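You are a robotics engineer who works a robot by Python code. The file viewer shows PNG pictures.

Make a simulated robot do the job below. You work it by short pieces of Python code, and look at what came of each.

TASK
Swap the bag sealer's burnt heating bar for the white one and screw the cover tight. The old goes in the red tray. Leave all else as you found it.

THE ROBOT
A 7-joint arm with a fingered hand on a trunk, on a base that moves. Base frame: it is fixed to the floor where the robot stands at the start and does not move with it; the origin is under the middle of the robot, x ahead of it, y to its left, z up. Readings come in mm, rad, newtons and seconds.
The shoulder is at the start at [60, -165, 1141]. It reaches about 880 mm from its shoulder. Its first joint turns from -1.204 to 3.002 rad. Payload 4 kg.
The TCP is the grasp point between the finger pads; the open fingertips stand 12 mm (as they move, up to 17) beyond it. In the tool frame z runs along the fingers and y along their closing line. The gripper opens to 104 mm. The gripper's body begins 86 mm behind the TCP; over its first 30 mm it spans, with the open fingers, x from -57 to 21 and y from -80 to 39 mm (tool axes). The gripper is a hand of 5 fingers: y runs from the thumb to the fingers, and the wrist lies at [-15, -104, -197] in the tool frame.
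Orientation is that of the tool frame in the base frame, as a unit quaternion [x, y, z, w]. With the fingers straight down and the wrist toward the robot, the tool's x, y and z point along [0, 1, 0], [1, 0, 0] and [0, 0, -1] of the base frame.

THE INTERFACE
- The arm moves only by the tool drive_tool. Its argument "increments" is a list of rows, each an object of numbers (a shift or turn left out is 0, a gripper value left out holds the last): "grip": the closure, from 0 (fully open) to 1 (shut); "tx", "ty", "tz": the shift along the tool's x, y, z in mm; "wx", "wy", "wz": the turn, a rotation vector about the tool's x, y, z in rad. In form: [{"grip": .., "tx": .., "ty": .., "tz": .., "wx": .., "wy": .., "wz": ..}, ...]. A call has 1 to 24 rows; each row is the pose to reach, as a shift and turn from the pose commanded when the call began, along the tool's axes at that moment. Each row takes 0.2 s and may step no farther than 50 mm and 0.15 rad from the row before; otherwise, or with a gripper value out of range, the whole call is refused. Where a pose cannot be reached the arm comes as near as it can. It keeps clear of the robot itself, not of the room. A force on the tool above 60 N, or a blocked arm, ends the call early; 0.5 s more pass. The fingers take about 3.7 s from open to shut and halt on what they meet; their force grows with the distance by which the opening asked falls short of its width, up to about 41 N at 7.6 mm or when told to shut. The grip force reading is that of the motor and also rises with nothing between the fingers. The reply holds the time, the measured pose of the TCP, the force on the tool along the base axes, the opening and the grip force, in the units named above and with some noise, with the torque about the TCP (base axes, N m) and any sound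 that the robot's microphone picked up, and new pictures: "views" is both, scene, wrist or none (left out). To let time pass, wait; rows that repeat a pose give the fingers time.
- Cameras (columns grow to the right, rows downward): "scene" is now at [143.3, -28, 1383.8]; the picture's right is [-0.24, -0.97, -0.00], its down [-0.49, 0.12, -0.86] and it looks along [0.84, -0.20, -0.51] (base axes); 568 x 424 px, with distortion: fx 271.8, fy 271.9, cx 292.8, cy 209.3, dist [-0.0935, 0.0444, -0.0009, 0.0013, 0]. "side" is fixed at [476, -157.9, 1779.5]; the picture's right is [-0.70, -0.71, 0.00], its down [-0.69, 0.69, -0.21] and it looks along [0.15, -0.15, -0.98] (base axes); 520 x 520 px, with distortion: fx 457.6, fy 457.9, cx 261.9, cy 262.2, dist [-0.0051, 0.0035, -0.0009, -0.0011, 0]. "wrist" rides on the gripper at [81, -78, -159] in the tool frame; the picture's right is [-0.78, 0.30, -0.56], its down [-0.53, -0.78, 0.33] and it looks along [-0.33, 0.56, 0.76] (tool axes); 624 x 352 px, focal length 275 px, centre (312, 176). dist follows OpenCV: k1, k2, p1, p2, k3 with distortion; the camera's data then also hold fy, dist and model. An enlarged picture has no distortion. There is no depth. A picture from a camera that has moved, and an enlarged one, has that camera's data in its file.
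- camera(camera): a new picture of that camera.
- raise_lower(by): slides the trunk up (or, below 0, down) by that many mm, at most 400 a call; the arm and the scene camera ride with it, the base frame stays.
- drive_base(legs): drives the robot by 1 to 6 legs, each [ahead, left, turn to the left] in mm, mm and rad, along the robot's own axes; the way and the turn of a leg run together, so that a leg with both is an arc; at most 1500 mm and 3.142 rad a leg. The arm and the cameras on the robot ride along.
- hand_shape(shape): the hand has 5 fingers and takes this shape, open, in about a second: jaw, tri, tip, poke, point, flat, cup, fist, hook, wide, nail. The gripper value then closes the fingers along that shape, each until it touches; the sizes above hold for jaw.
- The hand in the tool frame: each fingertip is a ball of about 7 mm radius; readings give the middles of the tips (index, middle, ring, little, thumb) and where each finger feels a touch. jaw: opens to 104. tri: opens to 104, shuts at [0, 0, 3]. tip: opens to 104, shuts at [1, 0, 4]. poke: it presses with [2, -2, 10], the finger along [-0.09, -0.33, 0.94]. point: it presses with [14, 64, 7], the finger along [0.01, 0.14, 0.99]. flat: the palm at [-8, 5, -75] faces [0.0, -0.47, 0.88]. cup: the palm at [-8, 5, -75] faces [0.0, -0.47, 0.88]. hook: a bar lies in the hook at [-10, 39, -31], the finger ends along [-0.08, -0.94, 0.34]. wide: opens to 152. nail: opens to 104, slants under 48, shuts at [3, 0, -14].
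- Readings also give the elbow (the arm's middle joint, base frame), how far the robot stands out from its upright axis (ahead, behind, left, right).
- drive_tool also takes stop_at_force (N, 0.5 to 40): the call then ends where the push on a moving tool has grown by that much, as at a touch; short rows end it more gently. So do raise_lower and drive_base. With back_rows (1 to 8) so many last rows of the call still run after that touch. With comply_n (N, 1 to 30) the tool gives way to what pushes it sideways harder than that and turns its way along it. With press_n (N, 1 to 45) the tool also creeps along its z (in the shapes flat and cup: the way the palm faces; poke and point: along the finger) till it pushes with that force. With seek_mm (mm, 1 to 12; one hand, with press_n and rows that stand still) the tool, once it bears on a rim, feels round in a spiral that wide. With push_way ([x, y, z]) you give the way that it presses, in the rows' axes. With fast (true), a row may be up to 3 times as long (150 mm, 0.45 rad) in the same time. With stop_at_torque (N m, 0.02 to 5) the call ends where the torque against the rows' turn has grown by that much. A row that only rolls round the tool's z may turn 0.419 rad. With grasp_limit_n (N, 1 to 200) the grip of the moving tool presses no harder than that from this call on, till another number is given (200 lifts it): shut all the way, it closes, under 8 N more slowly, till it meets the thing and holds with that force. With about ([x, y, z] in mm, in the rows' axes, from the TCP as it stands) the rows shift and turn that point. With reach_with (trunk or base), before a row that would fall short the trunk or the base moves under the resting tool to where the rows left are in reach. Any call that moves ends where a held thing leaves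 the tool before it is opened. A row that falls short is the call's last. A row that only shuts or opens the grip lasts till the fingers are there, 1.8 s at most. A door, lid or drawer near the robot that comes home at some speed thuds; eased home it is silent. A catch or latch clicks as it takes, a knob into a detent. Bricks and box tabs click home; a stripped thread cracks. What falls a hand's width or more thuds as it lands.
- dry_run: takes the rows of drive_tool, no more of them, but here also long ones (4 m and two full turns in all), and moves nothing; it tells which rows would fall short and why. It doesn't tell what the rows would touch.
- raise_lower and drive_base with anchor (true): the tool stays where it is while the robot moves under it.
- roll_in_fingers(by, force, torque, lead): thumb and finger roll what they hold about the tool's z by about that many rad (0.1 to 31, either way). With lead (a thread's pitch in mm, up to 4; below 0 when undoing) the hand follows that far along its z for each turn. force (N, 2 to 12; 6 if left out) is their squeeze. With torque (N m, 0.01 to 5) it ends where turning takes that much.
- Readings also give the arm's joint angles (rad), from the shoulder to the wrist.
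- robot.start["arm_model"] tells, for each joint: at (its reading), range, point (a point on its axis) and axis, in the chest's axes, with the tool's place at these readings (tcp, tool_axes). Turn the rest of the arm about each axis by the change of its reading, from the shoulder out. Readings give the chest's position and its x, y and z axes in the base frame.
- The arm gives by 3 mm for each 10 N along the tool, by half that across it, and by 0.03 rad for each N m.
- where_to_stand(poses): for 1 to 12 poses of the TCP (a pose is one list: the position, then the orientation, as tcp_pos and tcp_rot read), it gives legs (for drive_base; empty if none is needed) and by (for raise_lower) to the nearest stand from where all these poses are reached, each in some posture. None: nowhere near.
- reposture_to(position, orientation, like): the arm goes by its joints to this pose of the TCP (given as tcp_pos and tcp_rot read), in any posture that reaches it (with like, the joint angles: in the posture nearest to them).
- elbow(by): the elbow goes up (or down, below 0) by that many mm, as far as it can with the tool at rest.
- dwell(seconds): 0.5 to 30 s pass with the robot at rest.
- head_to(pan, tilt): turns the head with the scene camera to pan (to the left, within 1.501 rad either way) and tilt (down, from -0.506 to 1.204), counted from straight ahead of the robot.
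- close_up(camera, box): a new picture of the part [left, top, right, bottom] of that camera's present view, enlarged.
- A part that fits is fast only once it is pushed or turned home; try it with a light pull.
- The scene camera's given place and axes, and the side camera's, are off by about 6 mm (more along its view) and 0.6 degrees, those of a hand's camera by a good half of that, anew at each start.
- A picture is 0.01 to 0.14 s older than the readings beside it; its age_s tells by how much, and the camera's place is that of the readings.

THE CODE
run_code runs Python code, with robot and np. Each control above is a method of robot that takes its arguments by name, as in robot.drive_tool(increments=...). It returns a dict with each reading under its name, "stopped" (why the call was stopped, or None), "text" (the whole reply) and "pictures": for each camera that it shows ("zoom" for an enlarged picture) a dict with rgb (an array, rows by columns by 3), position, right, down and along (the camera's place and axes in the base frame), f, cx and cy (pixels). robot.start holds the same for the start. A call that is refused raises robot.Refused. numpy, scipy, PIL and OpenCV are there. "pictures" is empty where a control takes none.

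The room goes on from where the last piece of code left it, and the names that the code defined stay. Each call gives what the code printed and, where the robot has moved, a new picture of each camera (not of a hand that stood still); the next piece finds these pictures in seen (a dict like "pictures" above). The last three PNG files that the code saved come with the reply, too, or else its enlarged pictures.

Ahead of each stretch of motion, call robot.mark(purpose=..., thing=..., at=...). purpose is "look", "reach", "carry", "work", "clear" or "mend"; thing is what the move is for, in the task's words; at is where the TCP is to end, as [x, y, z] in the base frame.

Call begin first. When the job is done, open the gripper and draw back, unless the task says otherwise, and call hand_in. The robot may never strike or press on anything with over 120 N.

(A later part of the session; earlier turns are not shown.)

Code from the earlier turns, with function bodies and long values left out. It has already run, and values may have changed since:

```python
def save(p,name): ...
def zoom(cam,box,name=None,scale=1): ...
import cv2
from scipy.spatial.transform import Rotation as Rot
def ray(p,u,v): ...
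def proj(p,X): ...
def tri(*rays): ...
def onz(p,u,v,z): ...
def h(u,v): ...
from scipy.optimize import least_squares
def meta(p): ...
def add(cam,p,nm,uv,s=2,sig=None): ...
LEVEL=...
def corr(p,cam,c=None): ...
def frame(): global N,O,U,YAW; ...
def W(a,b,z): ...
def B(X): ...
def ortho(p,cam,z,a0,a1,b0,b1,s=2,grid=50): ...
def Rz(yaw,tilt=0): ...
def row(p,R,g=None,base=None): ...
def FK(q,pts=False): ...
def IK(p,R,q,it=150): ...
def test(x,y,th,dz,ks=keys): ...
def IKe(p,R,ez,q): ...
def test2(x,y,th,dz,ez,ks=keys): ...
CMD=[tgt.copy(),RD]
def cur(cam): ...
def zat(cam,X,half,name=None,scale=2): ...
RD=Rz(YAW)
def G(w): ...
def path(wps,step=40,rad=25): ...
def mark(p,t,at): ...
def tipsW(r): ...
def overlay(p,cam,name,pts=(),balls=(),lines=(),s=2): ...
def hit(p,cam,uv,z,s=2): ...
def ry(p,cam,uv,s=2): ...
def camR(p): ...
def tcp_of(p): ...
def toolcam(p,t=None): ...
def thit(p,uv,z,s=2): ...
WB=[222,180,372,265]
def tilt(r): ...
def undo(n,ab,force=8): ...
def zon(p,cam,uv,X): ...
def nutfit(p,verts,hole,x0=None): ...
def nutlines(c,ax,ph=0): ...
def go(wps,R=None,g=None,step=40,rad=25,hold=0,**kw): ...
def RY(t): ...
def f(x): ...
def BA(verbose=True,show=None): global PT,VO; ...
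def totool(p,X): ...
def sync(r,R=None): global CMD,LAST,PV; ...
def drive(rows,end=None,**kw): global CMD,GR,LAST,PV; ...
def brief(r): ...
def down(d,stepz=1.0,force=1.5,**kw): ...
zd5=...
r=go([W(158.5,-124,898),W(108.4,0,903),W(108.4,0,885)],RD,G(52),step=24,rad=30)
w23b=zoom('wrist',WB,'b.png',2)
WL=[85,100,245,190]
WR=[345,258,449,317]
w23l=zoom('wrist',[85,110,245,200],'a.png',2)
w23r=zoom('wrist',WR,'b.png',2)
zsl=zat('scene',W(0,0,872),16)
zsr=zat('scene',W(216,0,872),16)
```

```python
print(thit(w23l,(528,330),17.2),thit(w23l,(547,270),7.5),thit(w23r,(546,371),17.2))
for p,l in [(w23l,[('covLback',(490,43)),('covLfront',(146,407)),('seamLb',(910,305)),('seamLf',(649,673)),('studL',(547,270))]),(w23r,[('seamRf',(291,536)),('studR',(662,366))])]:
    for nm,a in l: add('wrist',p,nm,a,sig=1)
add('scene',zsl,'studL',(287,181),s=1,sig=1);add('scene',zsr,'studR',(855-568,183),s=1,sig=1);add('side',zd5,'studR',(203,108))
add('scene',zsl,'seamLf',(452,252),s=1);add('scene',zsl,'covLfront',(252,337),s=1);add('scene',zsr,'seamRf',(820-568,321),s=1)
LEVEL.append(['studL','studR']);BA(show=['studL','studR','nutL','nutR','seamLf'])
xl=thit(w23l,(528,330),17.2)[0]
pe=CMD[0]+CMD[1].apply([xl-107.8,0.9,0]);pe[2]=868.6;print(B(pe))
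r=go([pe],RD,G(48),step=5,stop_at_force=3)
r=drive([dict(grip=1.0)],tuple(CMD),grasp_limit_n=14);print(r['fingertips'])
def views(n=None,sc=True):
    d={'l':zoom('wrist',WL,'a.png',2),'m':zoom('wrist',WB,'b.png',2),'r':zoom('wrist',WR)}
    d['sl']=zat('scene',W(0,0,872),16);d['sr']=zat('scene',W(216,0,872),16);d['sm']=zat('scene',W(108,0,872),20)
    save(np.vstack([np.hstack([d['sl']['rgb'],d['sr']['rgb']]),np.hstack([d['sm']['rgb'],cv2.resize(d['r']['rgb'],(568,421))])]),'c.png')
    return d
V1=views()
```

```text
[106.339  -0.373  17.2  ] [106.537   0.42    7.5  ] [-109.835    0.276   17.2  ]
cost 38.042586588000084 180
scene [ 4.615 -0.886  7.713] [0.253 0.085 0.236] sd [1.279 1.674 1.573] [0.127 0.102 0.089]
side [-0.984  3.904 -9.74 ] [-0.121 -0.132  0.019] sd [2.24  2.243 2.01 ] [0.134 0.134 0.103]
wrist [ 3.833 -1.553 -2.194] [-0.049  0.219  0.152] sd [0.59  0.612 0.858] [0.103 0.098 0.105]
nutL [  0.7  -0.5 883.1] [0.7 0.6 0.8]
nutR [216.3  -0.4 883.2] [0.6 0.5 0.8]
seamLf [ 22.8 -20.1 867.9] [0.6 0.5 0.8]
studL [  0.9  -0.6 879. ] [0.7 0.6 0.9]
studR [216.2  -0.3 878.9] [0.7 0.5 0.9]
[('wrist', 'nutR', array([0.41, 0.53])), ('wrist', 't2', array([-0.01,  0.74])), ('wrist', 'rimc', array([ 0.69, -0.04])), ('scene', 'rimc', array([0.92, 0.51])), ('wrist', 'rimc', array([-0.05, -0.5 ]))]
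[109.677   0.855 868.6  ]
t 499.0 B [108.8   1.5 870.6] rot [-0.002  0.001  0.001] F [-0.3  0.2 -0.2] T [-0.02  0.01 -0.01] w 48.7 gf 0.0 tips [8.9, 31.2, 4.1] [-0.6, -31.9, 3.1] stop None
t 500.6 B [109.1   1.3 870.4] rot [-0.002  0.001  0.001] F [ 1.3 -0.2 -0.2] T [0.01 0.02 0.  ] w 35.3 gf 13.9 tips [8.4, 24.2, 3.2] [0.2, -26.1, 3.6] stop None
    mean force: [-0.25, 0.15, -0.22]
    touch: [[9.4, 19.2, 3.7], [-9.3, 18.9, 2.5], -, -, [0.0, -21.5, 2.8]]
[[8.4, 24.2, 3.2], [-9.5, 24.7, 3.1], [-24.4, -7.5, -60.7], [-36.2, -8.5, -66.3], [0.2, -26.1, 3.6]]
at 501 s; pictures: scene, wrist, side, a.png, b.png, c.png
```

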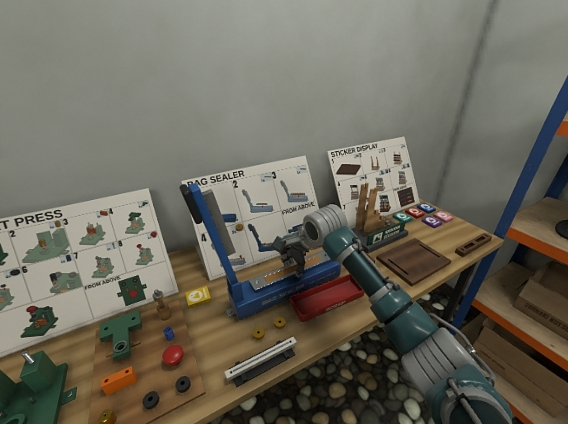

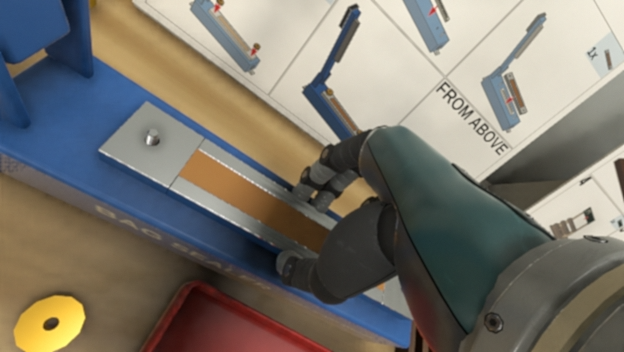

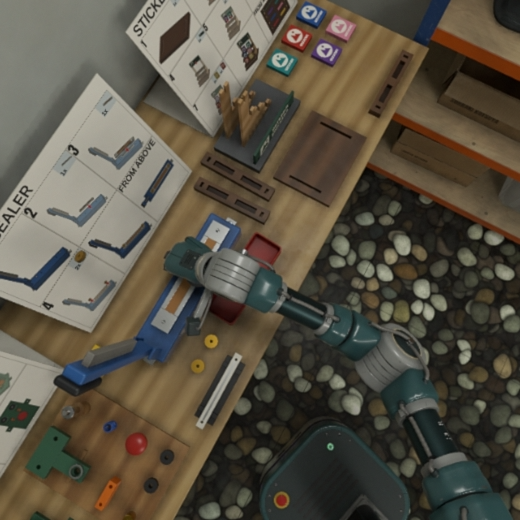

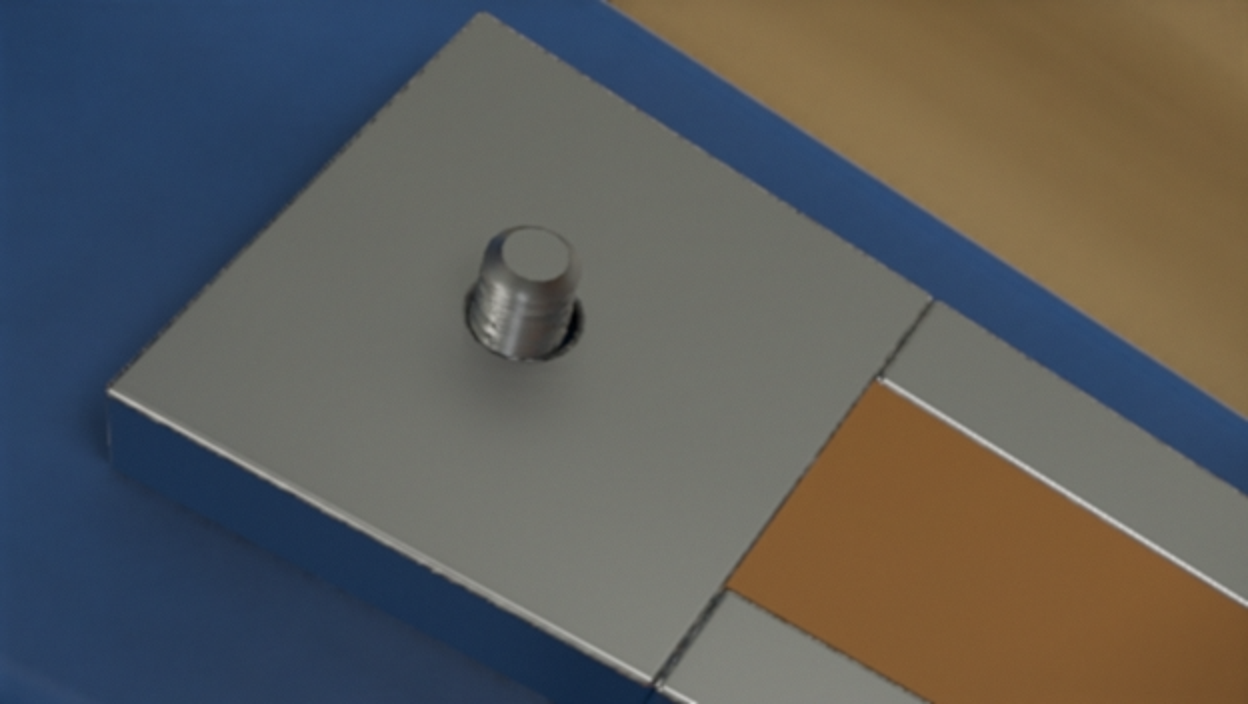

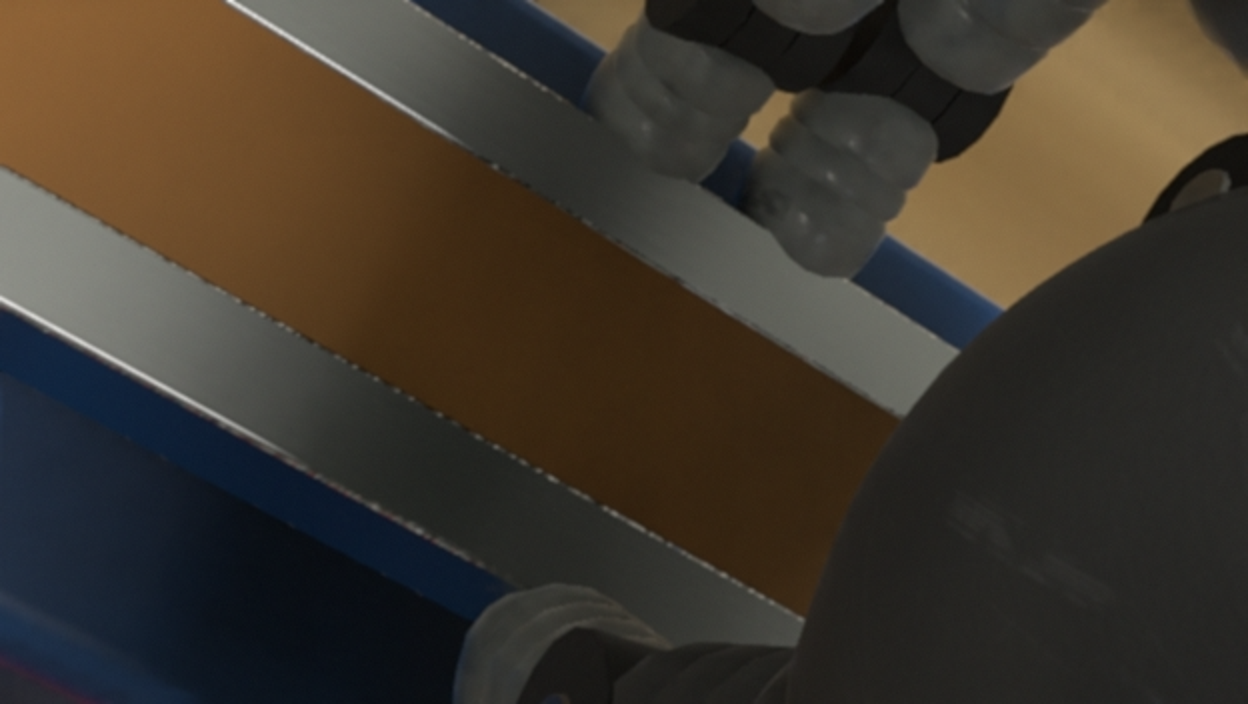

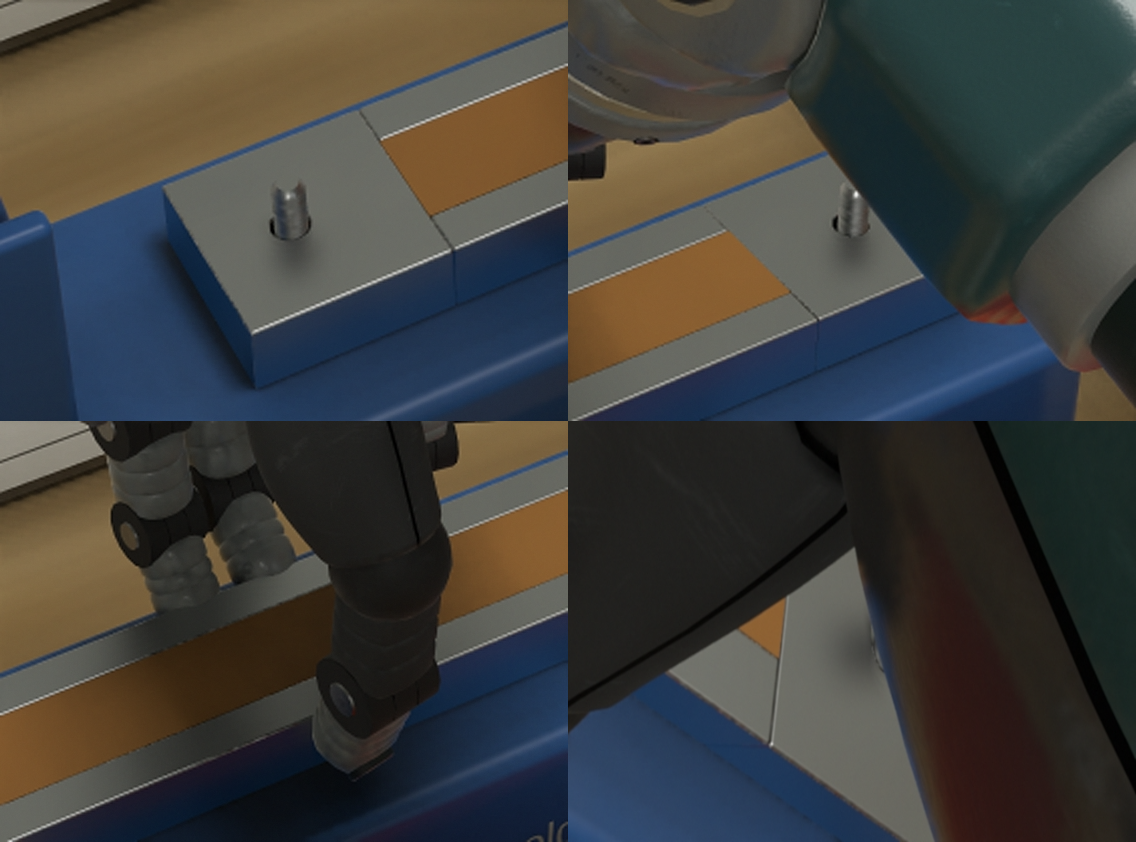

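```python
def pnp(obs,p0=None,R0=None,sr=0.004,sp=3):
    # obs: (picture, uv, world point) -> TCP pose from wrist pictures
    p0=CMD[0] if p0 is None else p0;R0=CMD[1] if R0 is None else R0
    def f(x):
        R=R0*Rot.from_rotvec(x[3:]);r=[]
        for p,uv,X in obs:
            o,d=ray(toolcam(p),*h(*uv));r+=list(np.cross(R.inv().apply(X-p0-x[:3])-o,d)/.15)
        return np.r_[r,x[3:]/sr,x[:3]/sp]
    s=least_squares(f,np.zeros(6),x_scale=[1,1,1,.003,.003,.003])
    p,R=p0+s.x[:3],R0*Rot.from_rotvec(s.x[3:]);print('pnp',B(p).round(2),(RD.inv()*R).as_rotvec().round(4),'maxres',np.abs(s.fun[:-6]).max()*.15);return p,R
pnp([(w23l,(490,43),PT['covLback']),(w23l,(146,407),PT['covLfront']),(w23l,(910,305),PT['seamLb']),(w23l,(649,673),PT['seamLf']),(w23r,(291,536),PT['seamRf']),(w23l,(547,270),PT['studL'])],W(108,0,885.5),RD)
d=0.6*N
pnp([(V1['l'],(483,9),PT['covLback']+d),(V1['l'],(107,390),PT['covLfront']+d),(V1['l'],(936,298),PT['seamLb']+d),(V1['l'],(654,687),PT['seamLf']+d),(V1['r'],((770-568)*1248/568,(745-421)*704/421),PT['seamRf']+d),(V1['l'],(536,254),PT['studL'])]);
```

```text
pnp [107.01  -0.17 884.59] [ 0.001 -0.001  0.001] maxres 0.12810565303112753
pnp [108.77   1.2  868.86] [ 0.002 -0.001  0.001] maxres 0.1740888633589961
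at 501 s; pictures: none, as the robot has not moved
```

```python
CMD[0]=W(108.9,1.2,869.3)
pe=W(108.6,0.5,867.3)
mark('reach','cover of the bag sealer',pe)
r=drive([row(CMD[0],CMD[1],G(44)),row((CMD[0]+pe)/2,RD),row(pe,RD)],(pe,RD))
r=drive([dict(grip=1.0)],tuple(CMD),grasp_limit_n=14);print(r['fingertips'])
V1=views()
```

```text
t 502.3 B [108.9   0.7 868.4] rot [-0.002  0.001  0.001] F [ 0.5 -0.7  0.3] T [ 0.   -0.03  0.03] w 44.8 gf 0.1 tips [8.8, 28.7, 4.8] [-0.2, -30.6, 1.9] stop None
t 503.7 B [108.8   0.7 868.3] rot [-0.002  0.001 -0.   ] F [-0.9 -0.1  0.3] T [0.01 0.04 0.04] w 34.8 gf 14.1 tips [8.7, 24.3, 4.7] [0.4, -25.9, 2.5] stop None
    mean force: [-0.1, -0.03, 0.07]
    touch: [[8.6, 20.0, 4.1], [-8.8, 18.7, 3.2], -, -, [0.1, -20.5, 2.8]]
[[8.7, 24.3, 4.7], [-8.8, 23.4, 2.3], [-24.9, -7.2, -61.0], [-35.3, -8.4, -65.7], [0.4, -25.9, 2.5]]
at 504 s; pictures: scene, wrist, side, a.png, b.png, c.png
```

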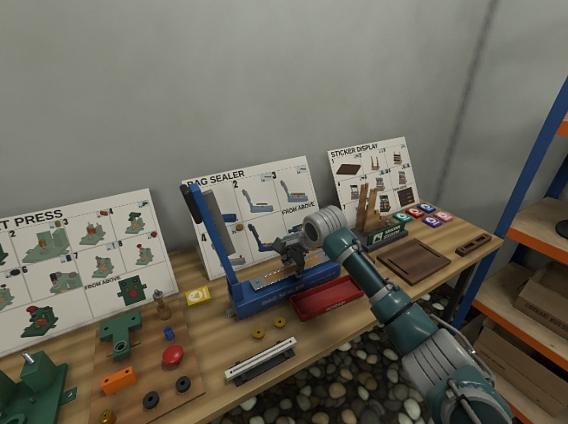

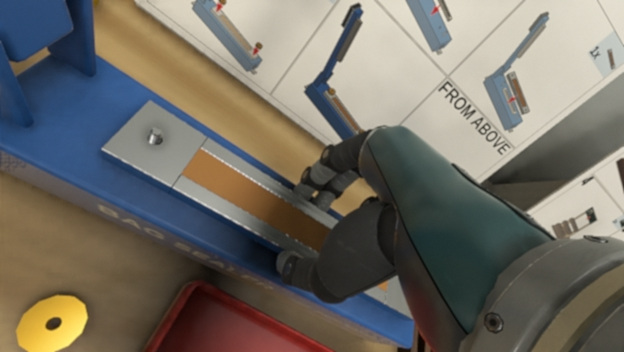

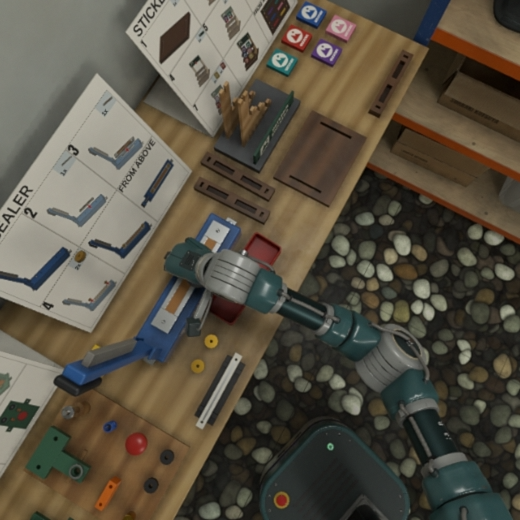

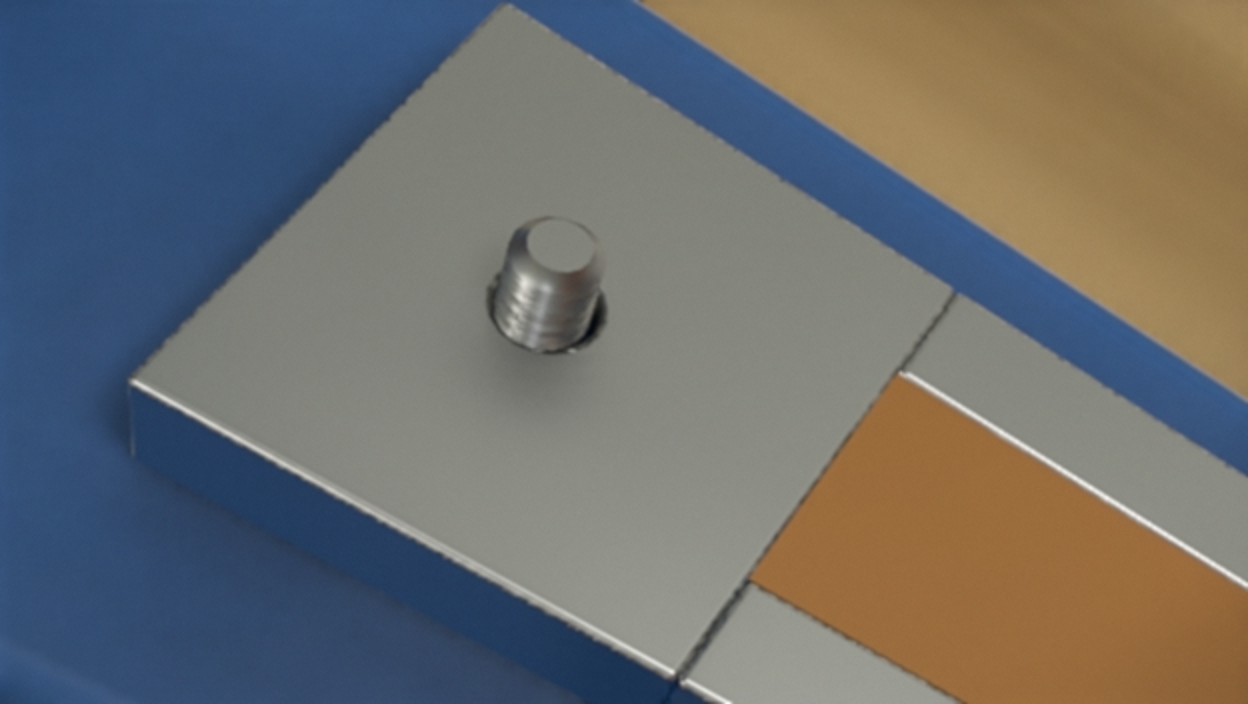

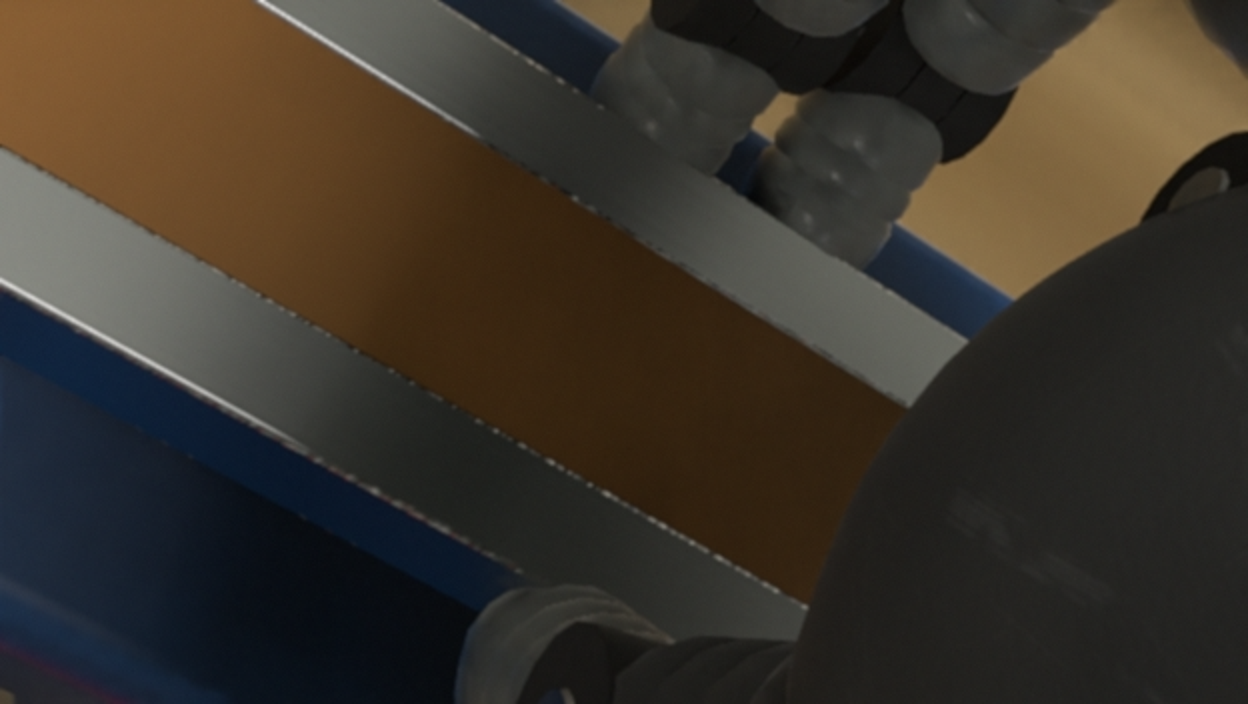

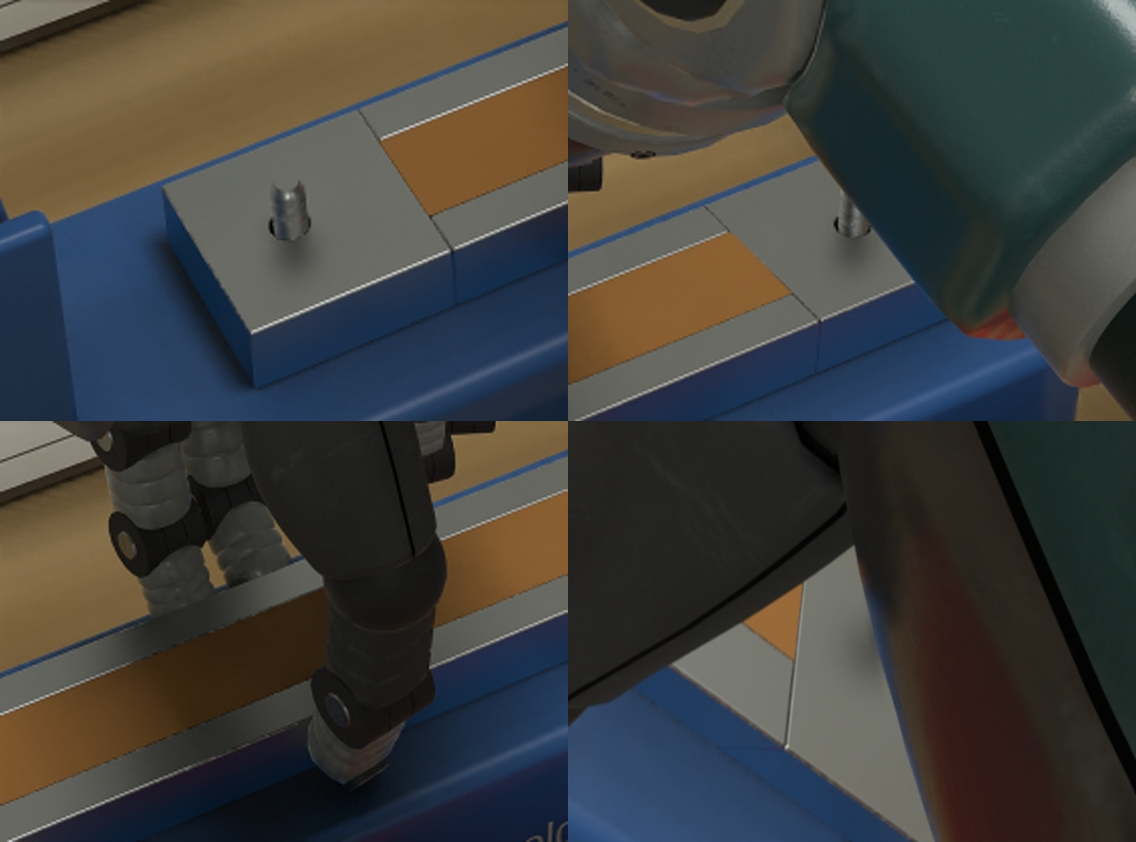

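```python
POSE_C=[CMD[0].copy(),CMD[1]];print(B(CMD[0]))
PARK_C=(165,-178)
mark('carry','cover to the bench',W(*PARK_C,813))
r=go([CMD[0]+[0,0,30]-0.4*N],step=5,stop_at_force=9,grasp_limit_n=14)
V2=views()
```

```text
[108.752   0.624 867.883]
t 505.9 B [108.7  -0.2 898.2] rot [-0.002  0.001  0.001] F [ 0.4 -0.4 -0.9] T [ 0.   -0.02  0.04] w 34.9 gf 14.6 tips [8.7, 24.3, 4.7] [0.4, -25.9, 2.5] stop None
    touch: [[8.8, 19.5, 4.1], [-9.7, 19.4, 3.1], -, -, [0.9, -21.2, 2.9]]
at 506 s; pictures: scene, wrist, side, a.png, b.png, c.png
```

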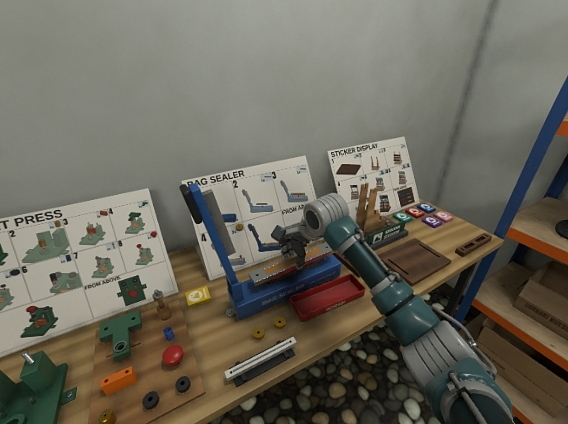

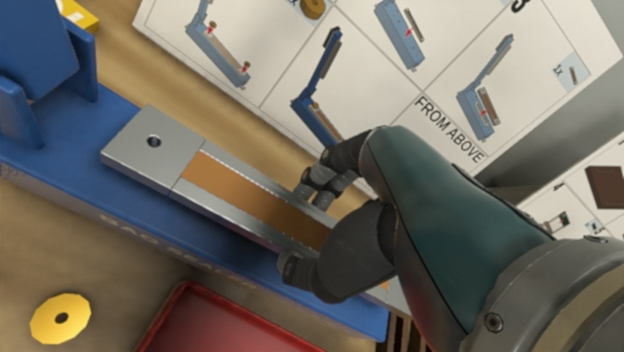

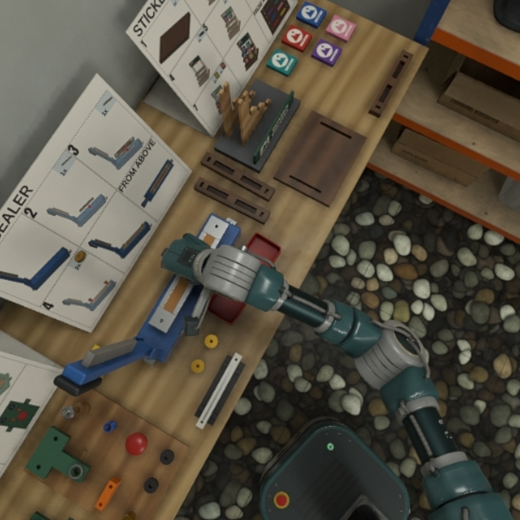

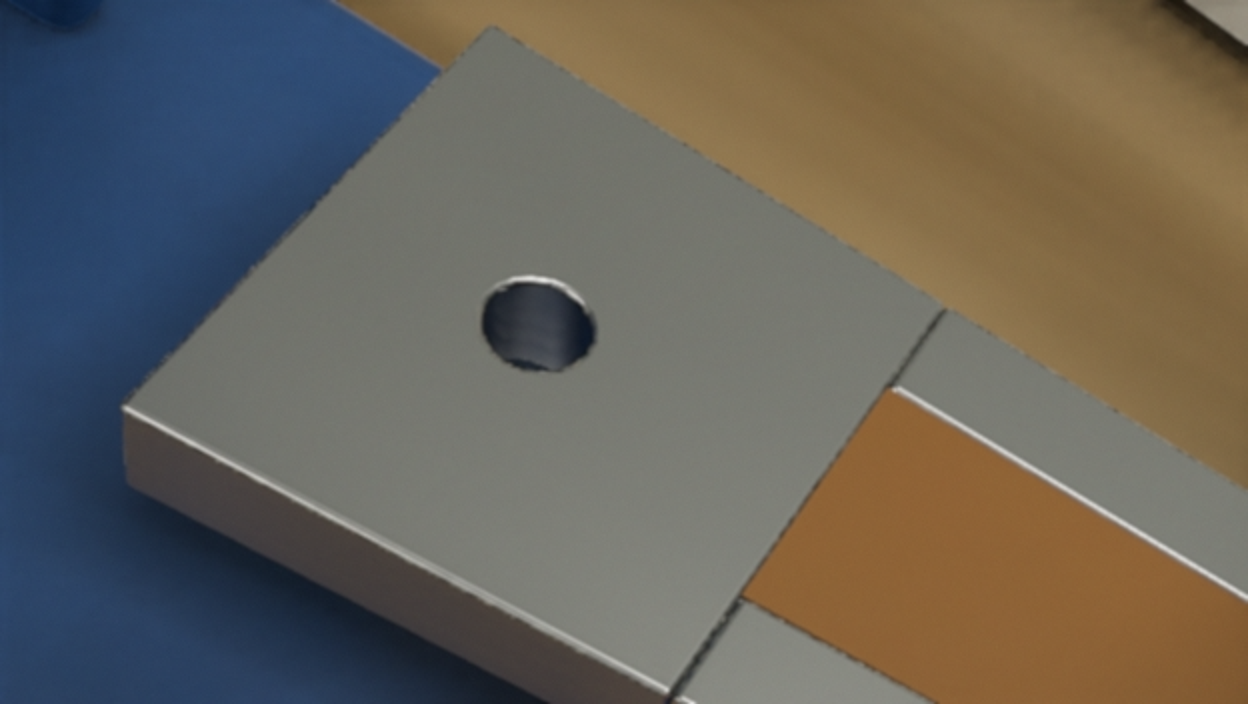

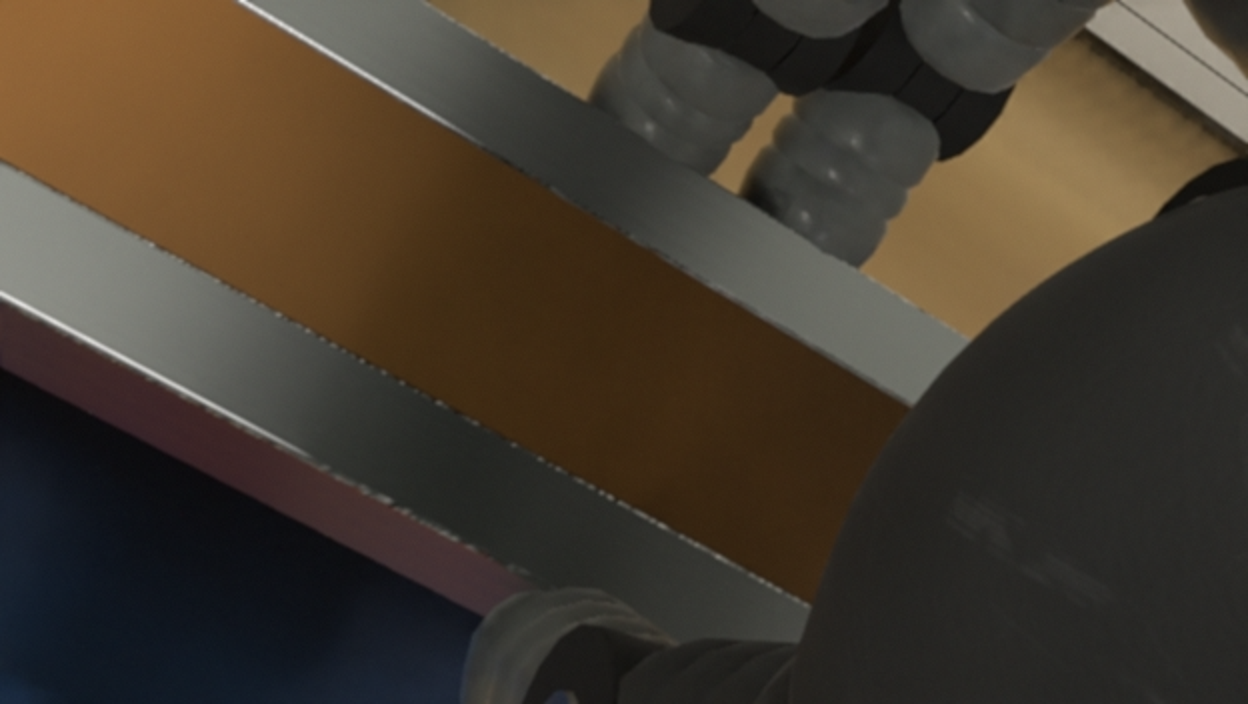

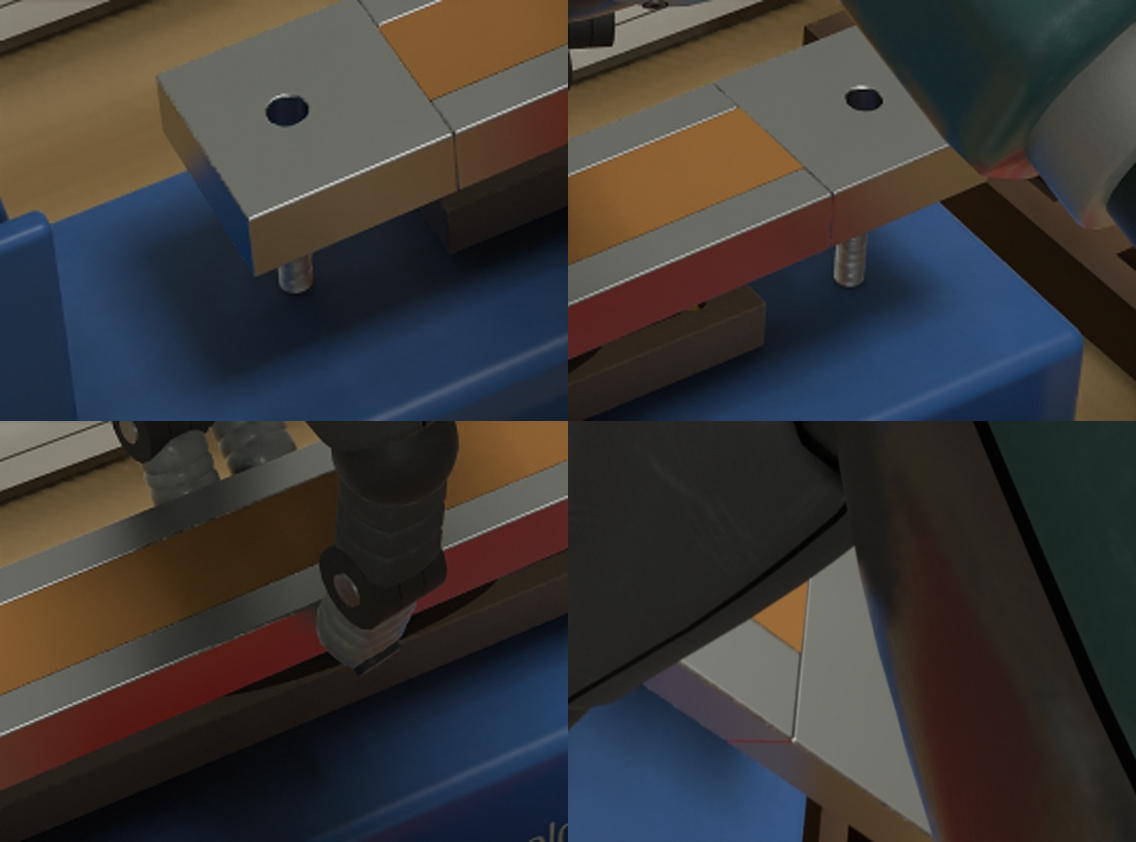

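```python
print('edge',hit(zd5,'side',(1035,125),800),hit(zd5,'side',(600,935),800))
b0=B(CMD[0])
r=go([W(b0[0]+8,-30,904),W(*PARK_C,885),W(*PARK_C,819)],RD,step=22,rad=35,grasp_limit_n=14)
if not r['stopped']:
    r=down(9,force=2.2,grasp_limit_n=14)
V3={'l':zoom('wrist',WL,'a.png',2),'m':zoom('wrist',[222,150,372,235],'b.png',2),'r':zoom('wrist',WR)}
zd6=zoom('side',[135,210,255,330],'c.png',2)
```

```text
edge [ 349.134 -204.163  800.   ] [  74.537 -205.943  800.   ]
t 509.3 B [ 165.6 -178.1  817.7] rot [-0.002  0.004  0.001] F [-0.7  0.4 -1.7] T [ 0.04  0.02 -0.01] w 34.9 gf 13.9 tips [8.7, 24.3, 4.7] [0.4, -25.9, 2.5] stop None
    touch: [[8.8, 19.8, 4.0], [-9.2, 19.3, 2.7], -, -, [0.2, -21.6, 2.4]]
t 511.7 B [ 165.3 -178.6  812. ] rot [-0.002  0.001  0.001] F [ 0.1 -0.   0.8] T [ 0.01 -0.01  0.03] w 35.3 gf 13.7 tips [8.7, 24.3, 4.7] [0.4, -25.9, 2.5] stop stopped in row 9: the force on the tool changed by as much as was asked; the commanded pose now lies on the row's line, as far along as the tool got
    touch: [[8.7, 19.2, 3.6], [-8.8, 19.3, 2.7], -, -, [0.1, -21.0, 3.4]]
at 512 s; pictures: scene, wrist, side, a.png, b.png, c.png
```

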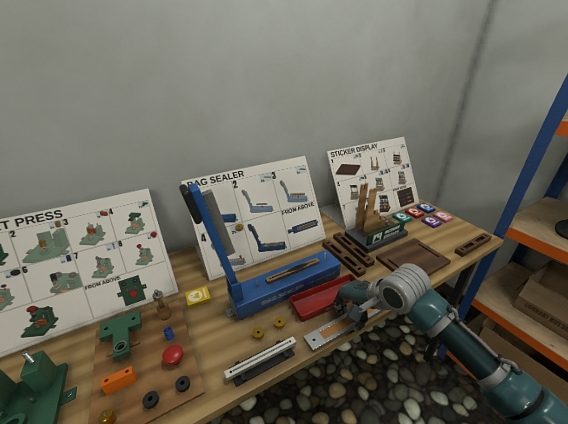

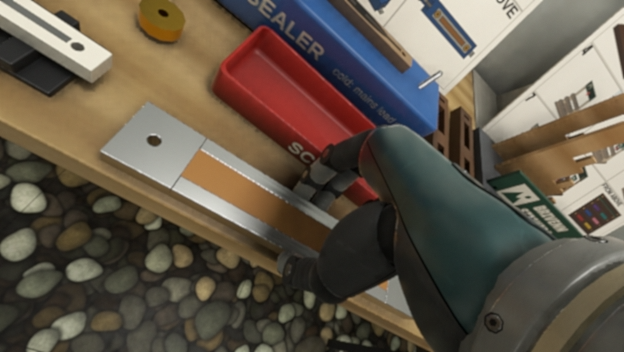

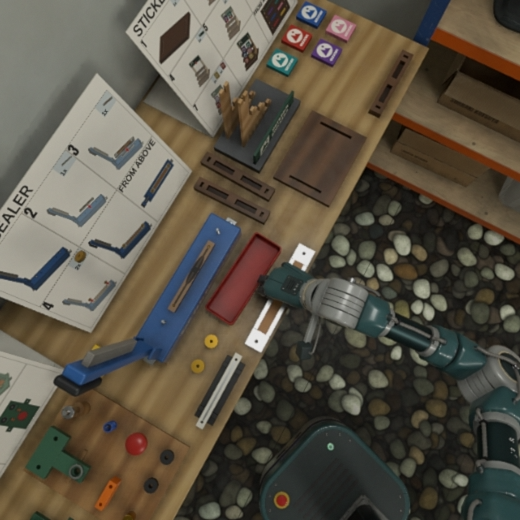

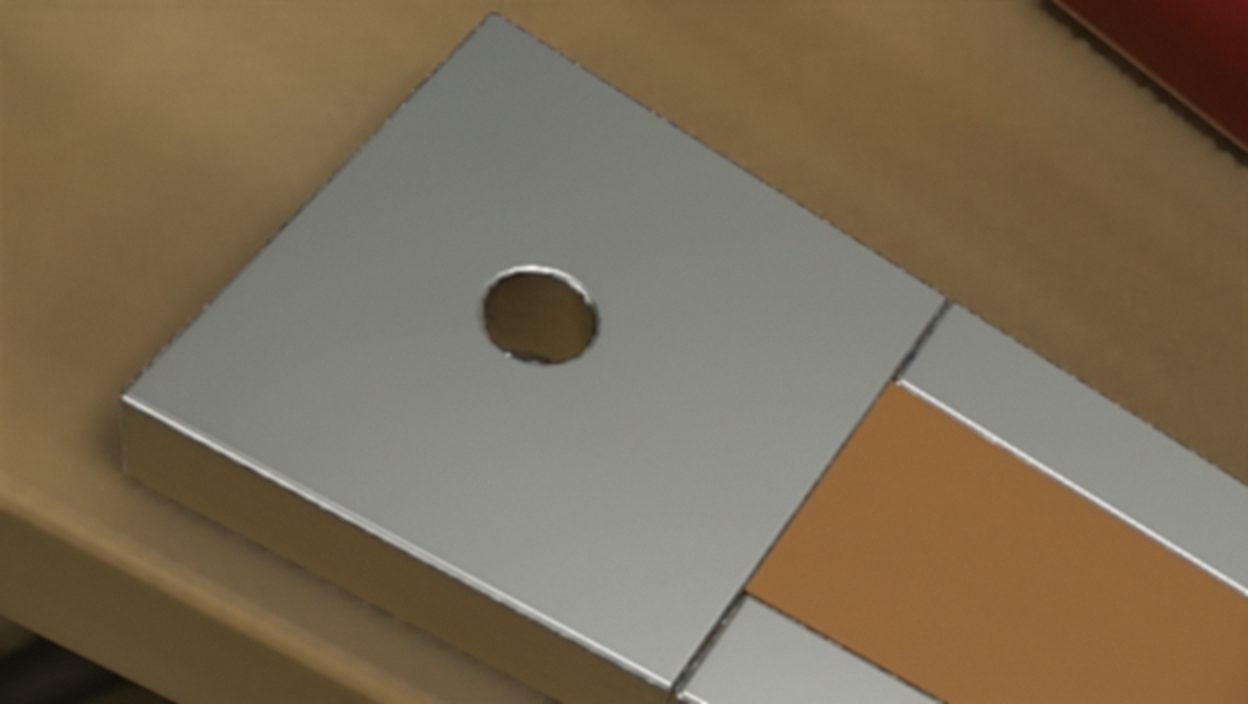

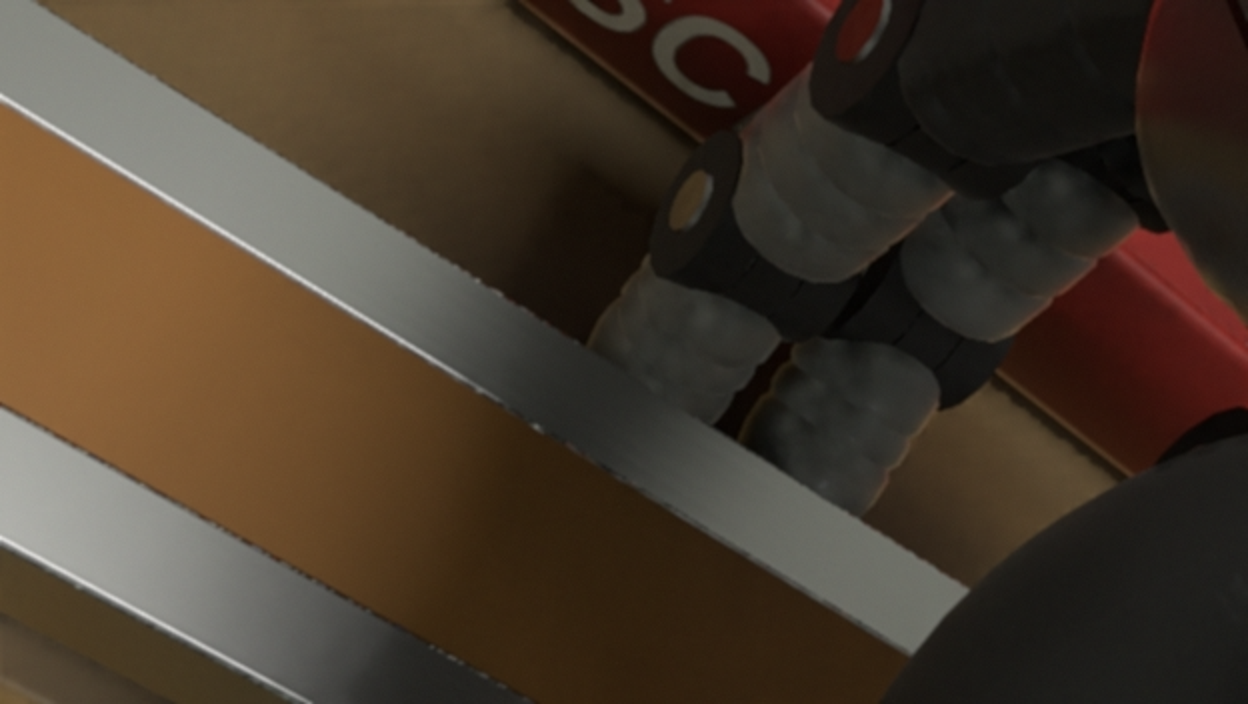

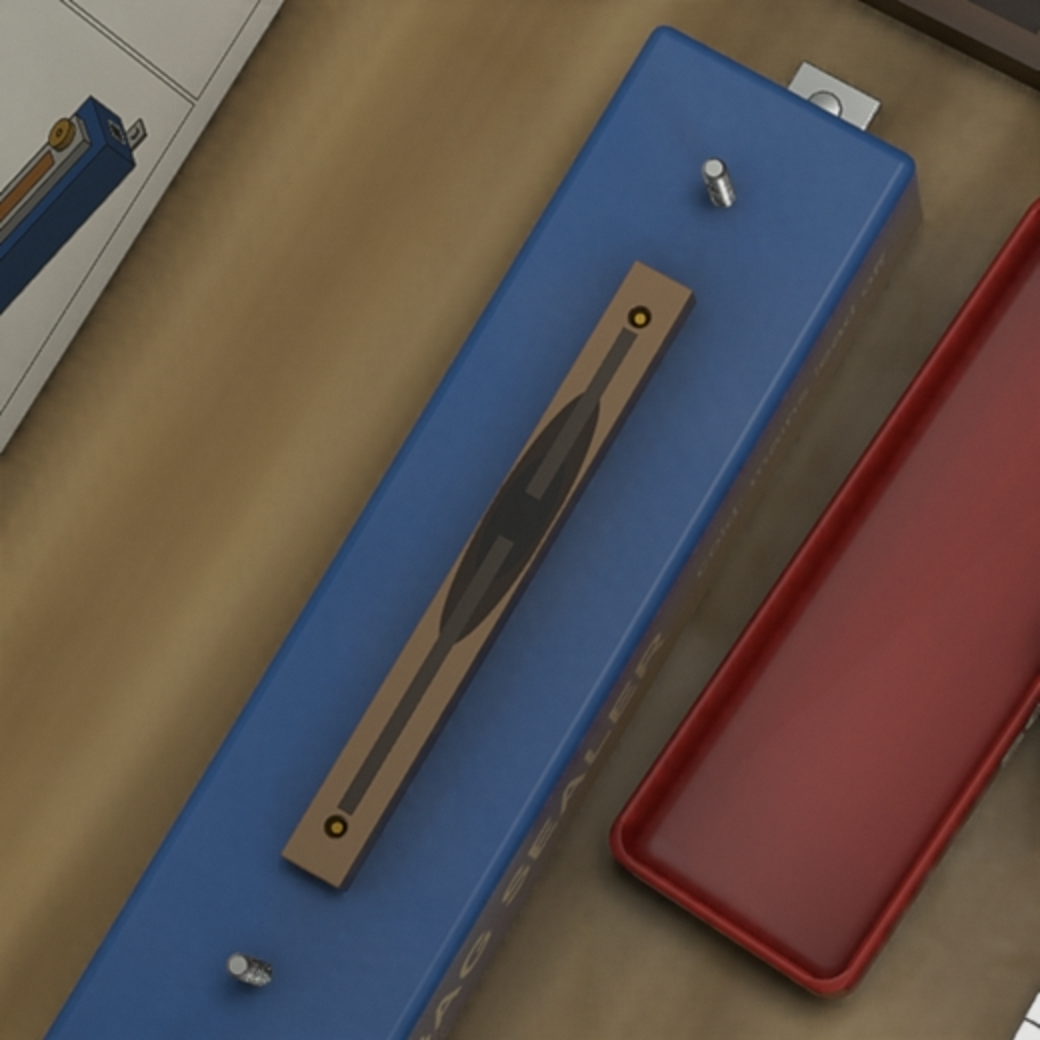

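```python
zo_l=zat('scene',W(22,0,865),16);zo_r=zat('scene',W(195,0,865),16)
save(np.vstack([cv2.resize(z['rgb'],None,fx=2,fy=2,interpolation=cv2.INTER_CUBIC)[170:670] for z in (zo_l,zo_r)]),'c.png')
POSE_CP=[CMD[0].copy(),CMD[1]]
mark('clear','cover',CMD[0]+[0,0,50])
r=drive([dict(grip=G(46))],tuple(CMD))
V4={'l':zoom('wrist',WL),'m':zoom('wrist',WB),'r':zoom('wrist',WR)}
mark('reach','burnt heating bar',W(108.5,0,868))
b0=B(CMD[0])
ps,e=path([W(b0[0],b0[1],895),W(108.5,0,905),W(108.5,0,882)],step=28,rad=30)
r=drive([row(p,RD,G(46) if i<2 else G(28)) for i,p in enumerate(ps)],(ps[-1],RD))
WL2=[125,115,285,205]
w24l=zoom('wrist',WL2,'a.png',2)
w24r=zoom('wrist',[290,225,450,315],'b.png',2)
w24m=zoom('wrist',WB)
```

```text
t 512.9 B [ 165.3 -178.4  812.2] rot [-0.002  0.001  0.001] F [ 0.3 -0.1  0.4] T [-0.    0.03  0.  ] w 44.0 gf 0.0 tips [8.9, 28.8, 3.8] [-0.5, -31.1, 2.8] stop None
    mean force: [-0.16, -0.26, -0.08]
t 516.2 B [107.6   0.3 881.7] rot [ 0.    -0.003 -0.   ] F [ 0.5  0.3 -0.4] T [ 0.01  0.04 -0.04] w 28.1 gf 0.0 tips [9.3, 21.0, 4.0] [0.6, -21.8, 2.8] stop None
at 516 s; pictures: scene, wrist, side, c.png, a.png, b.png
```

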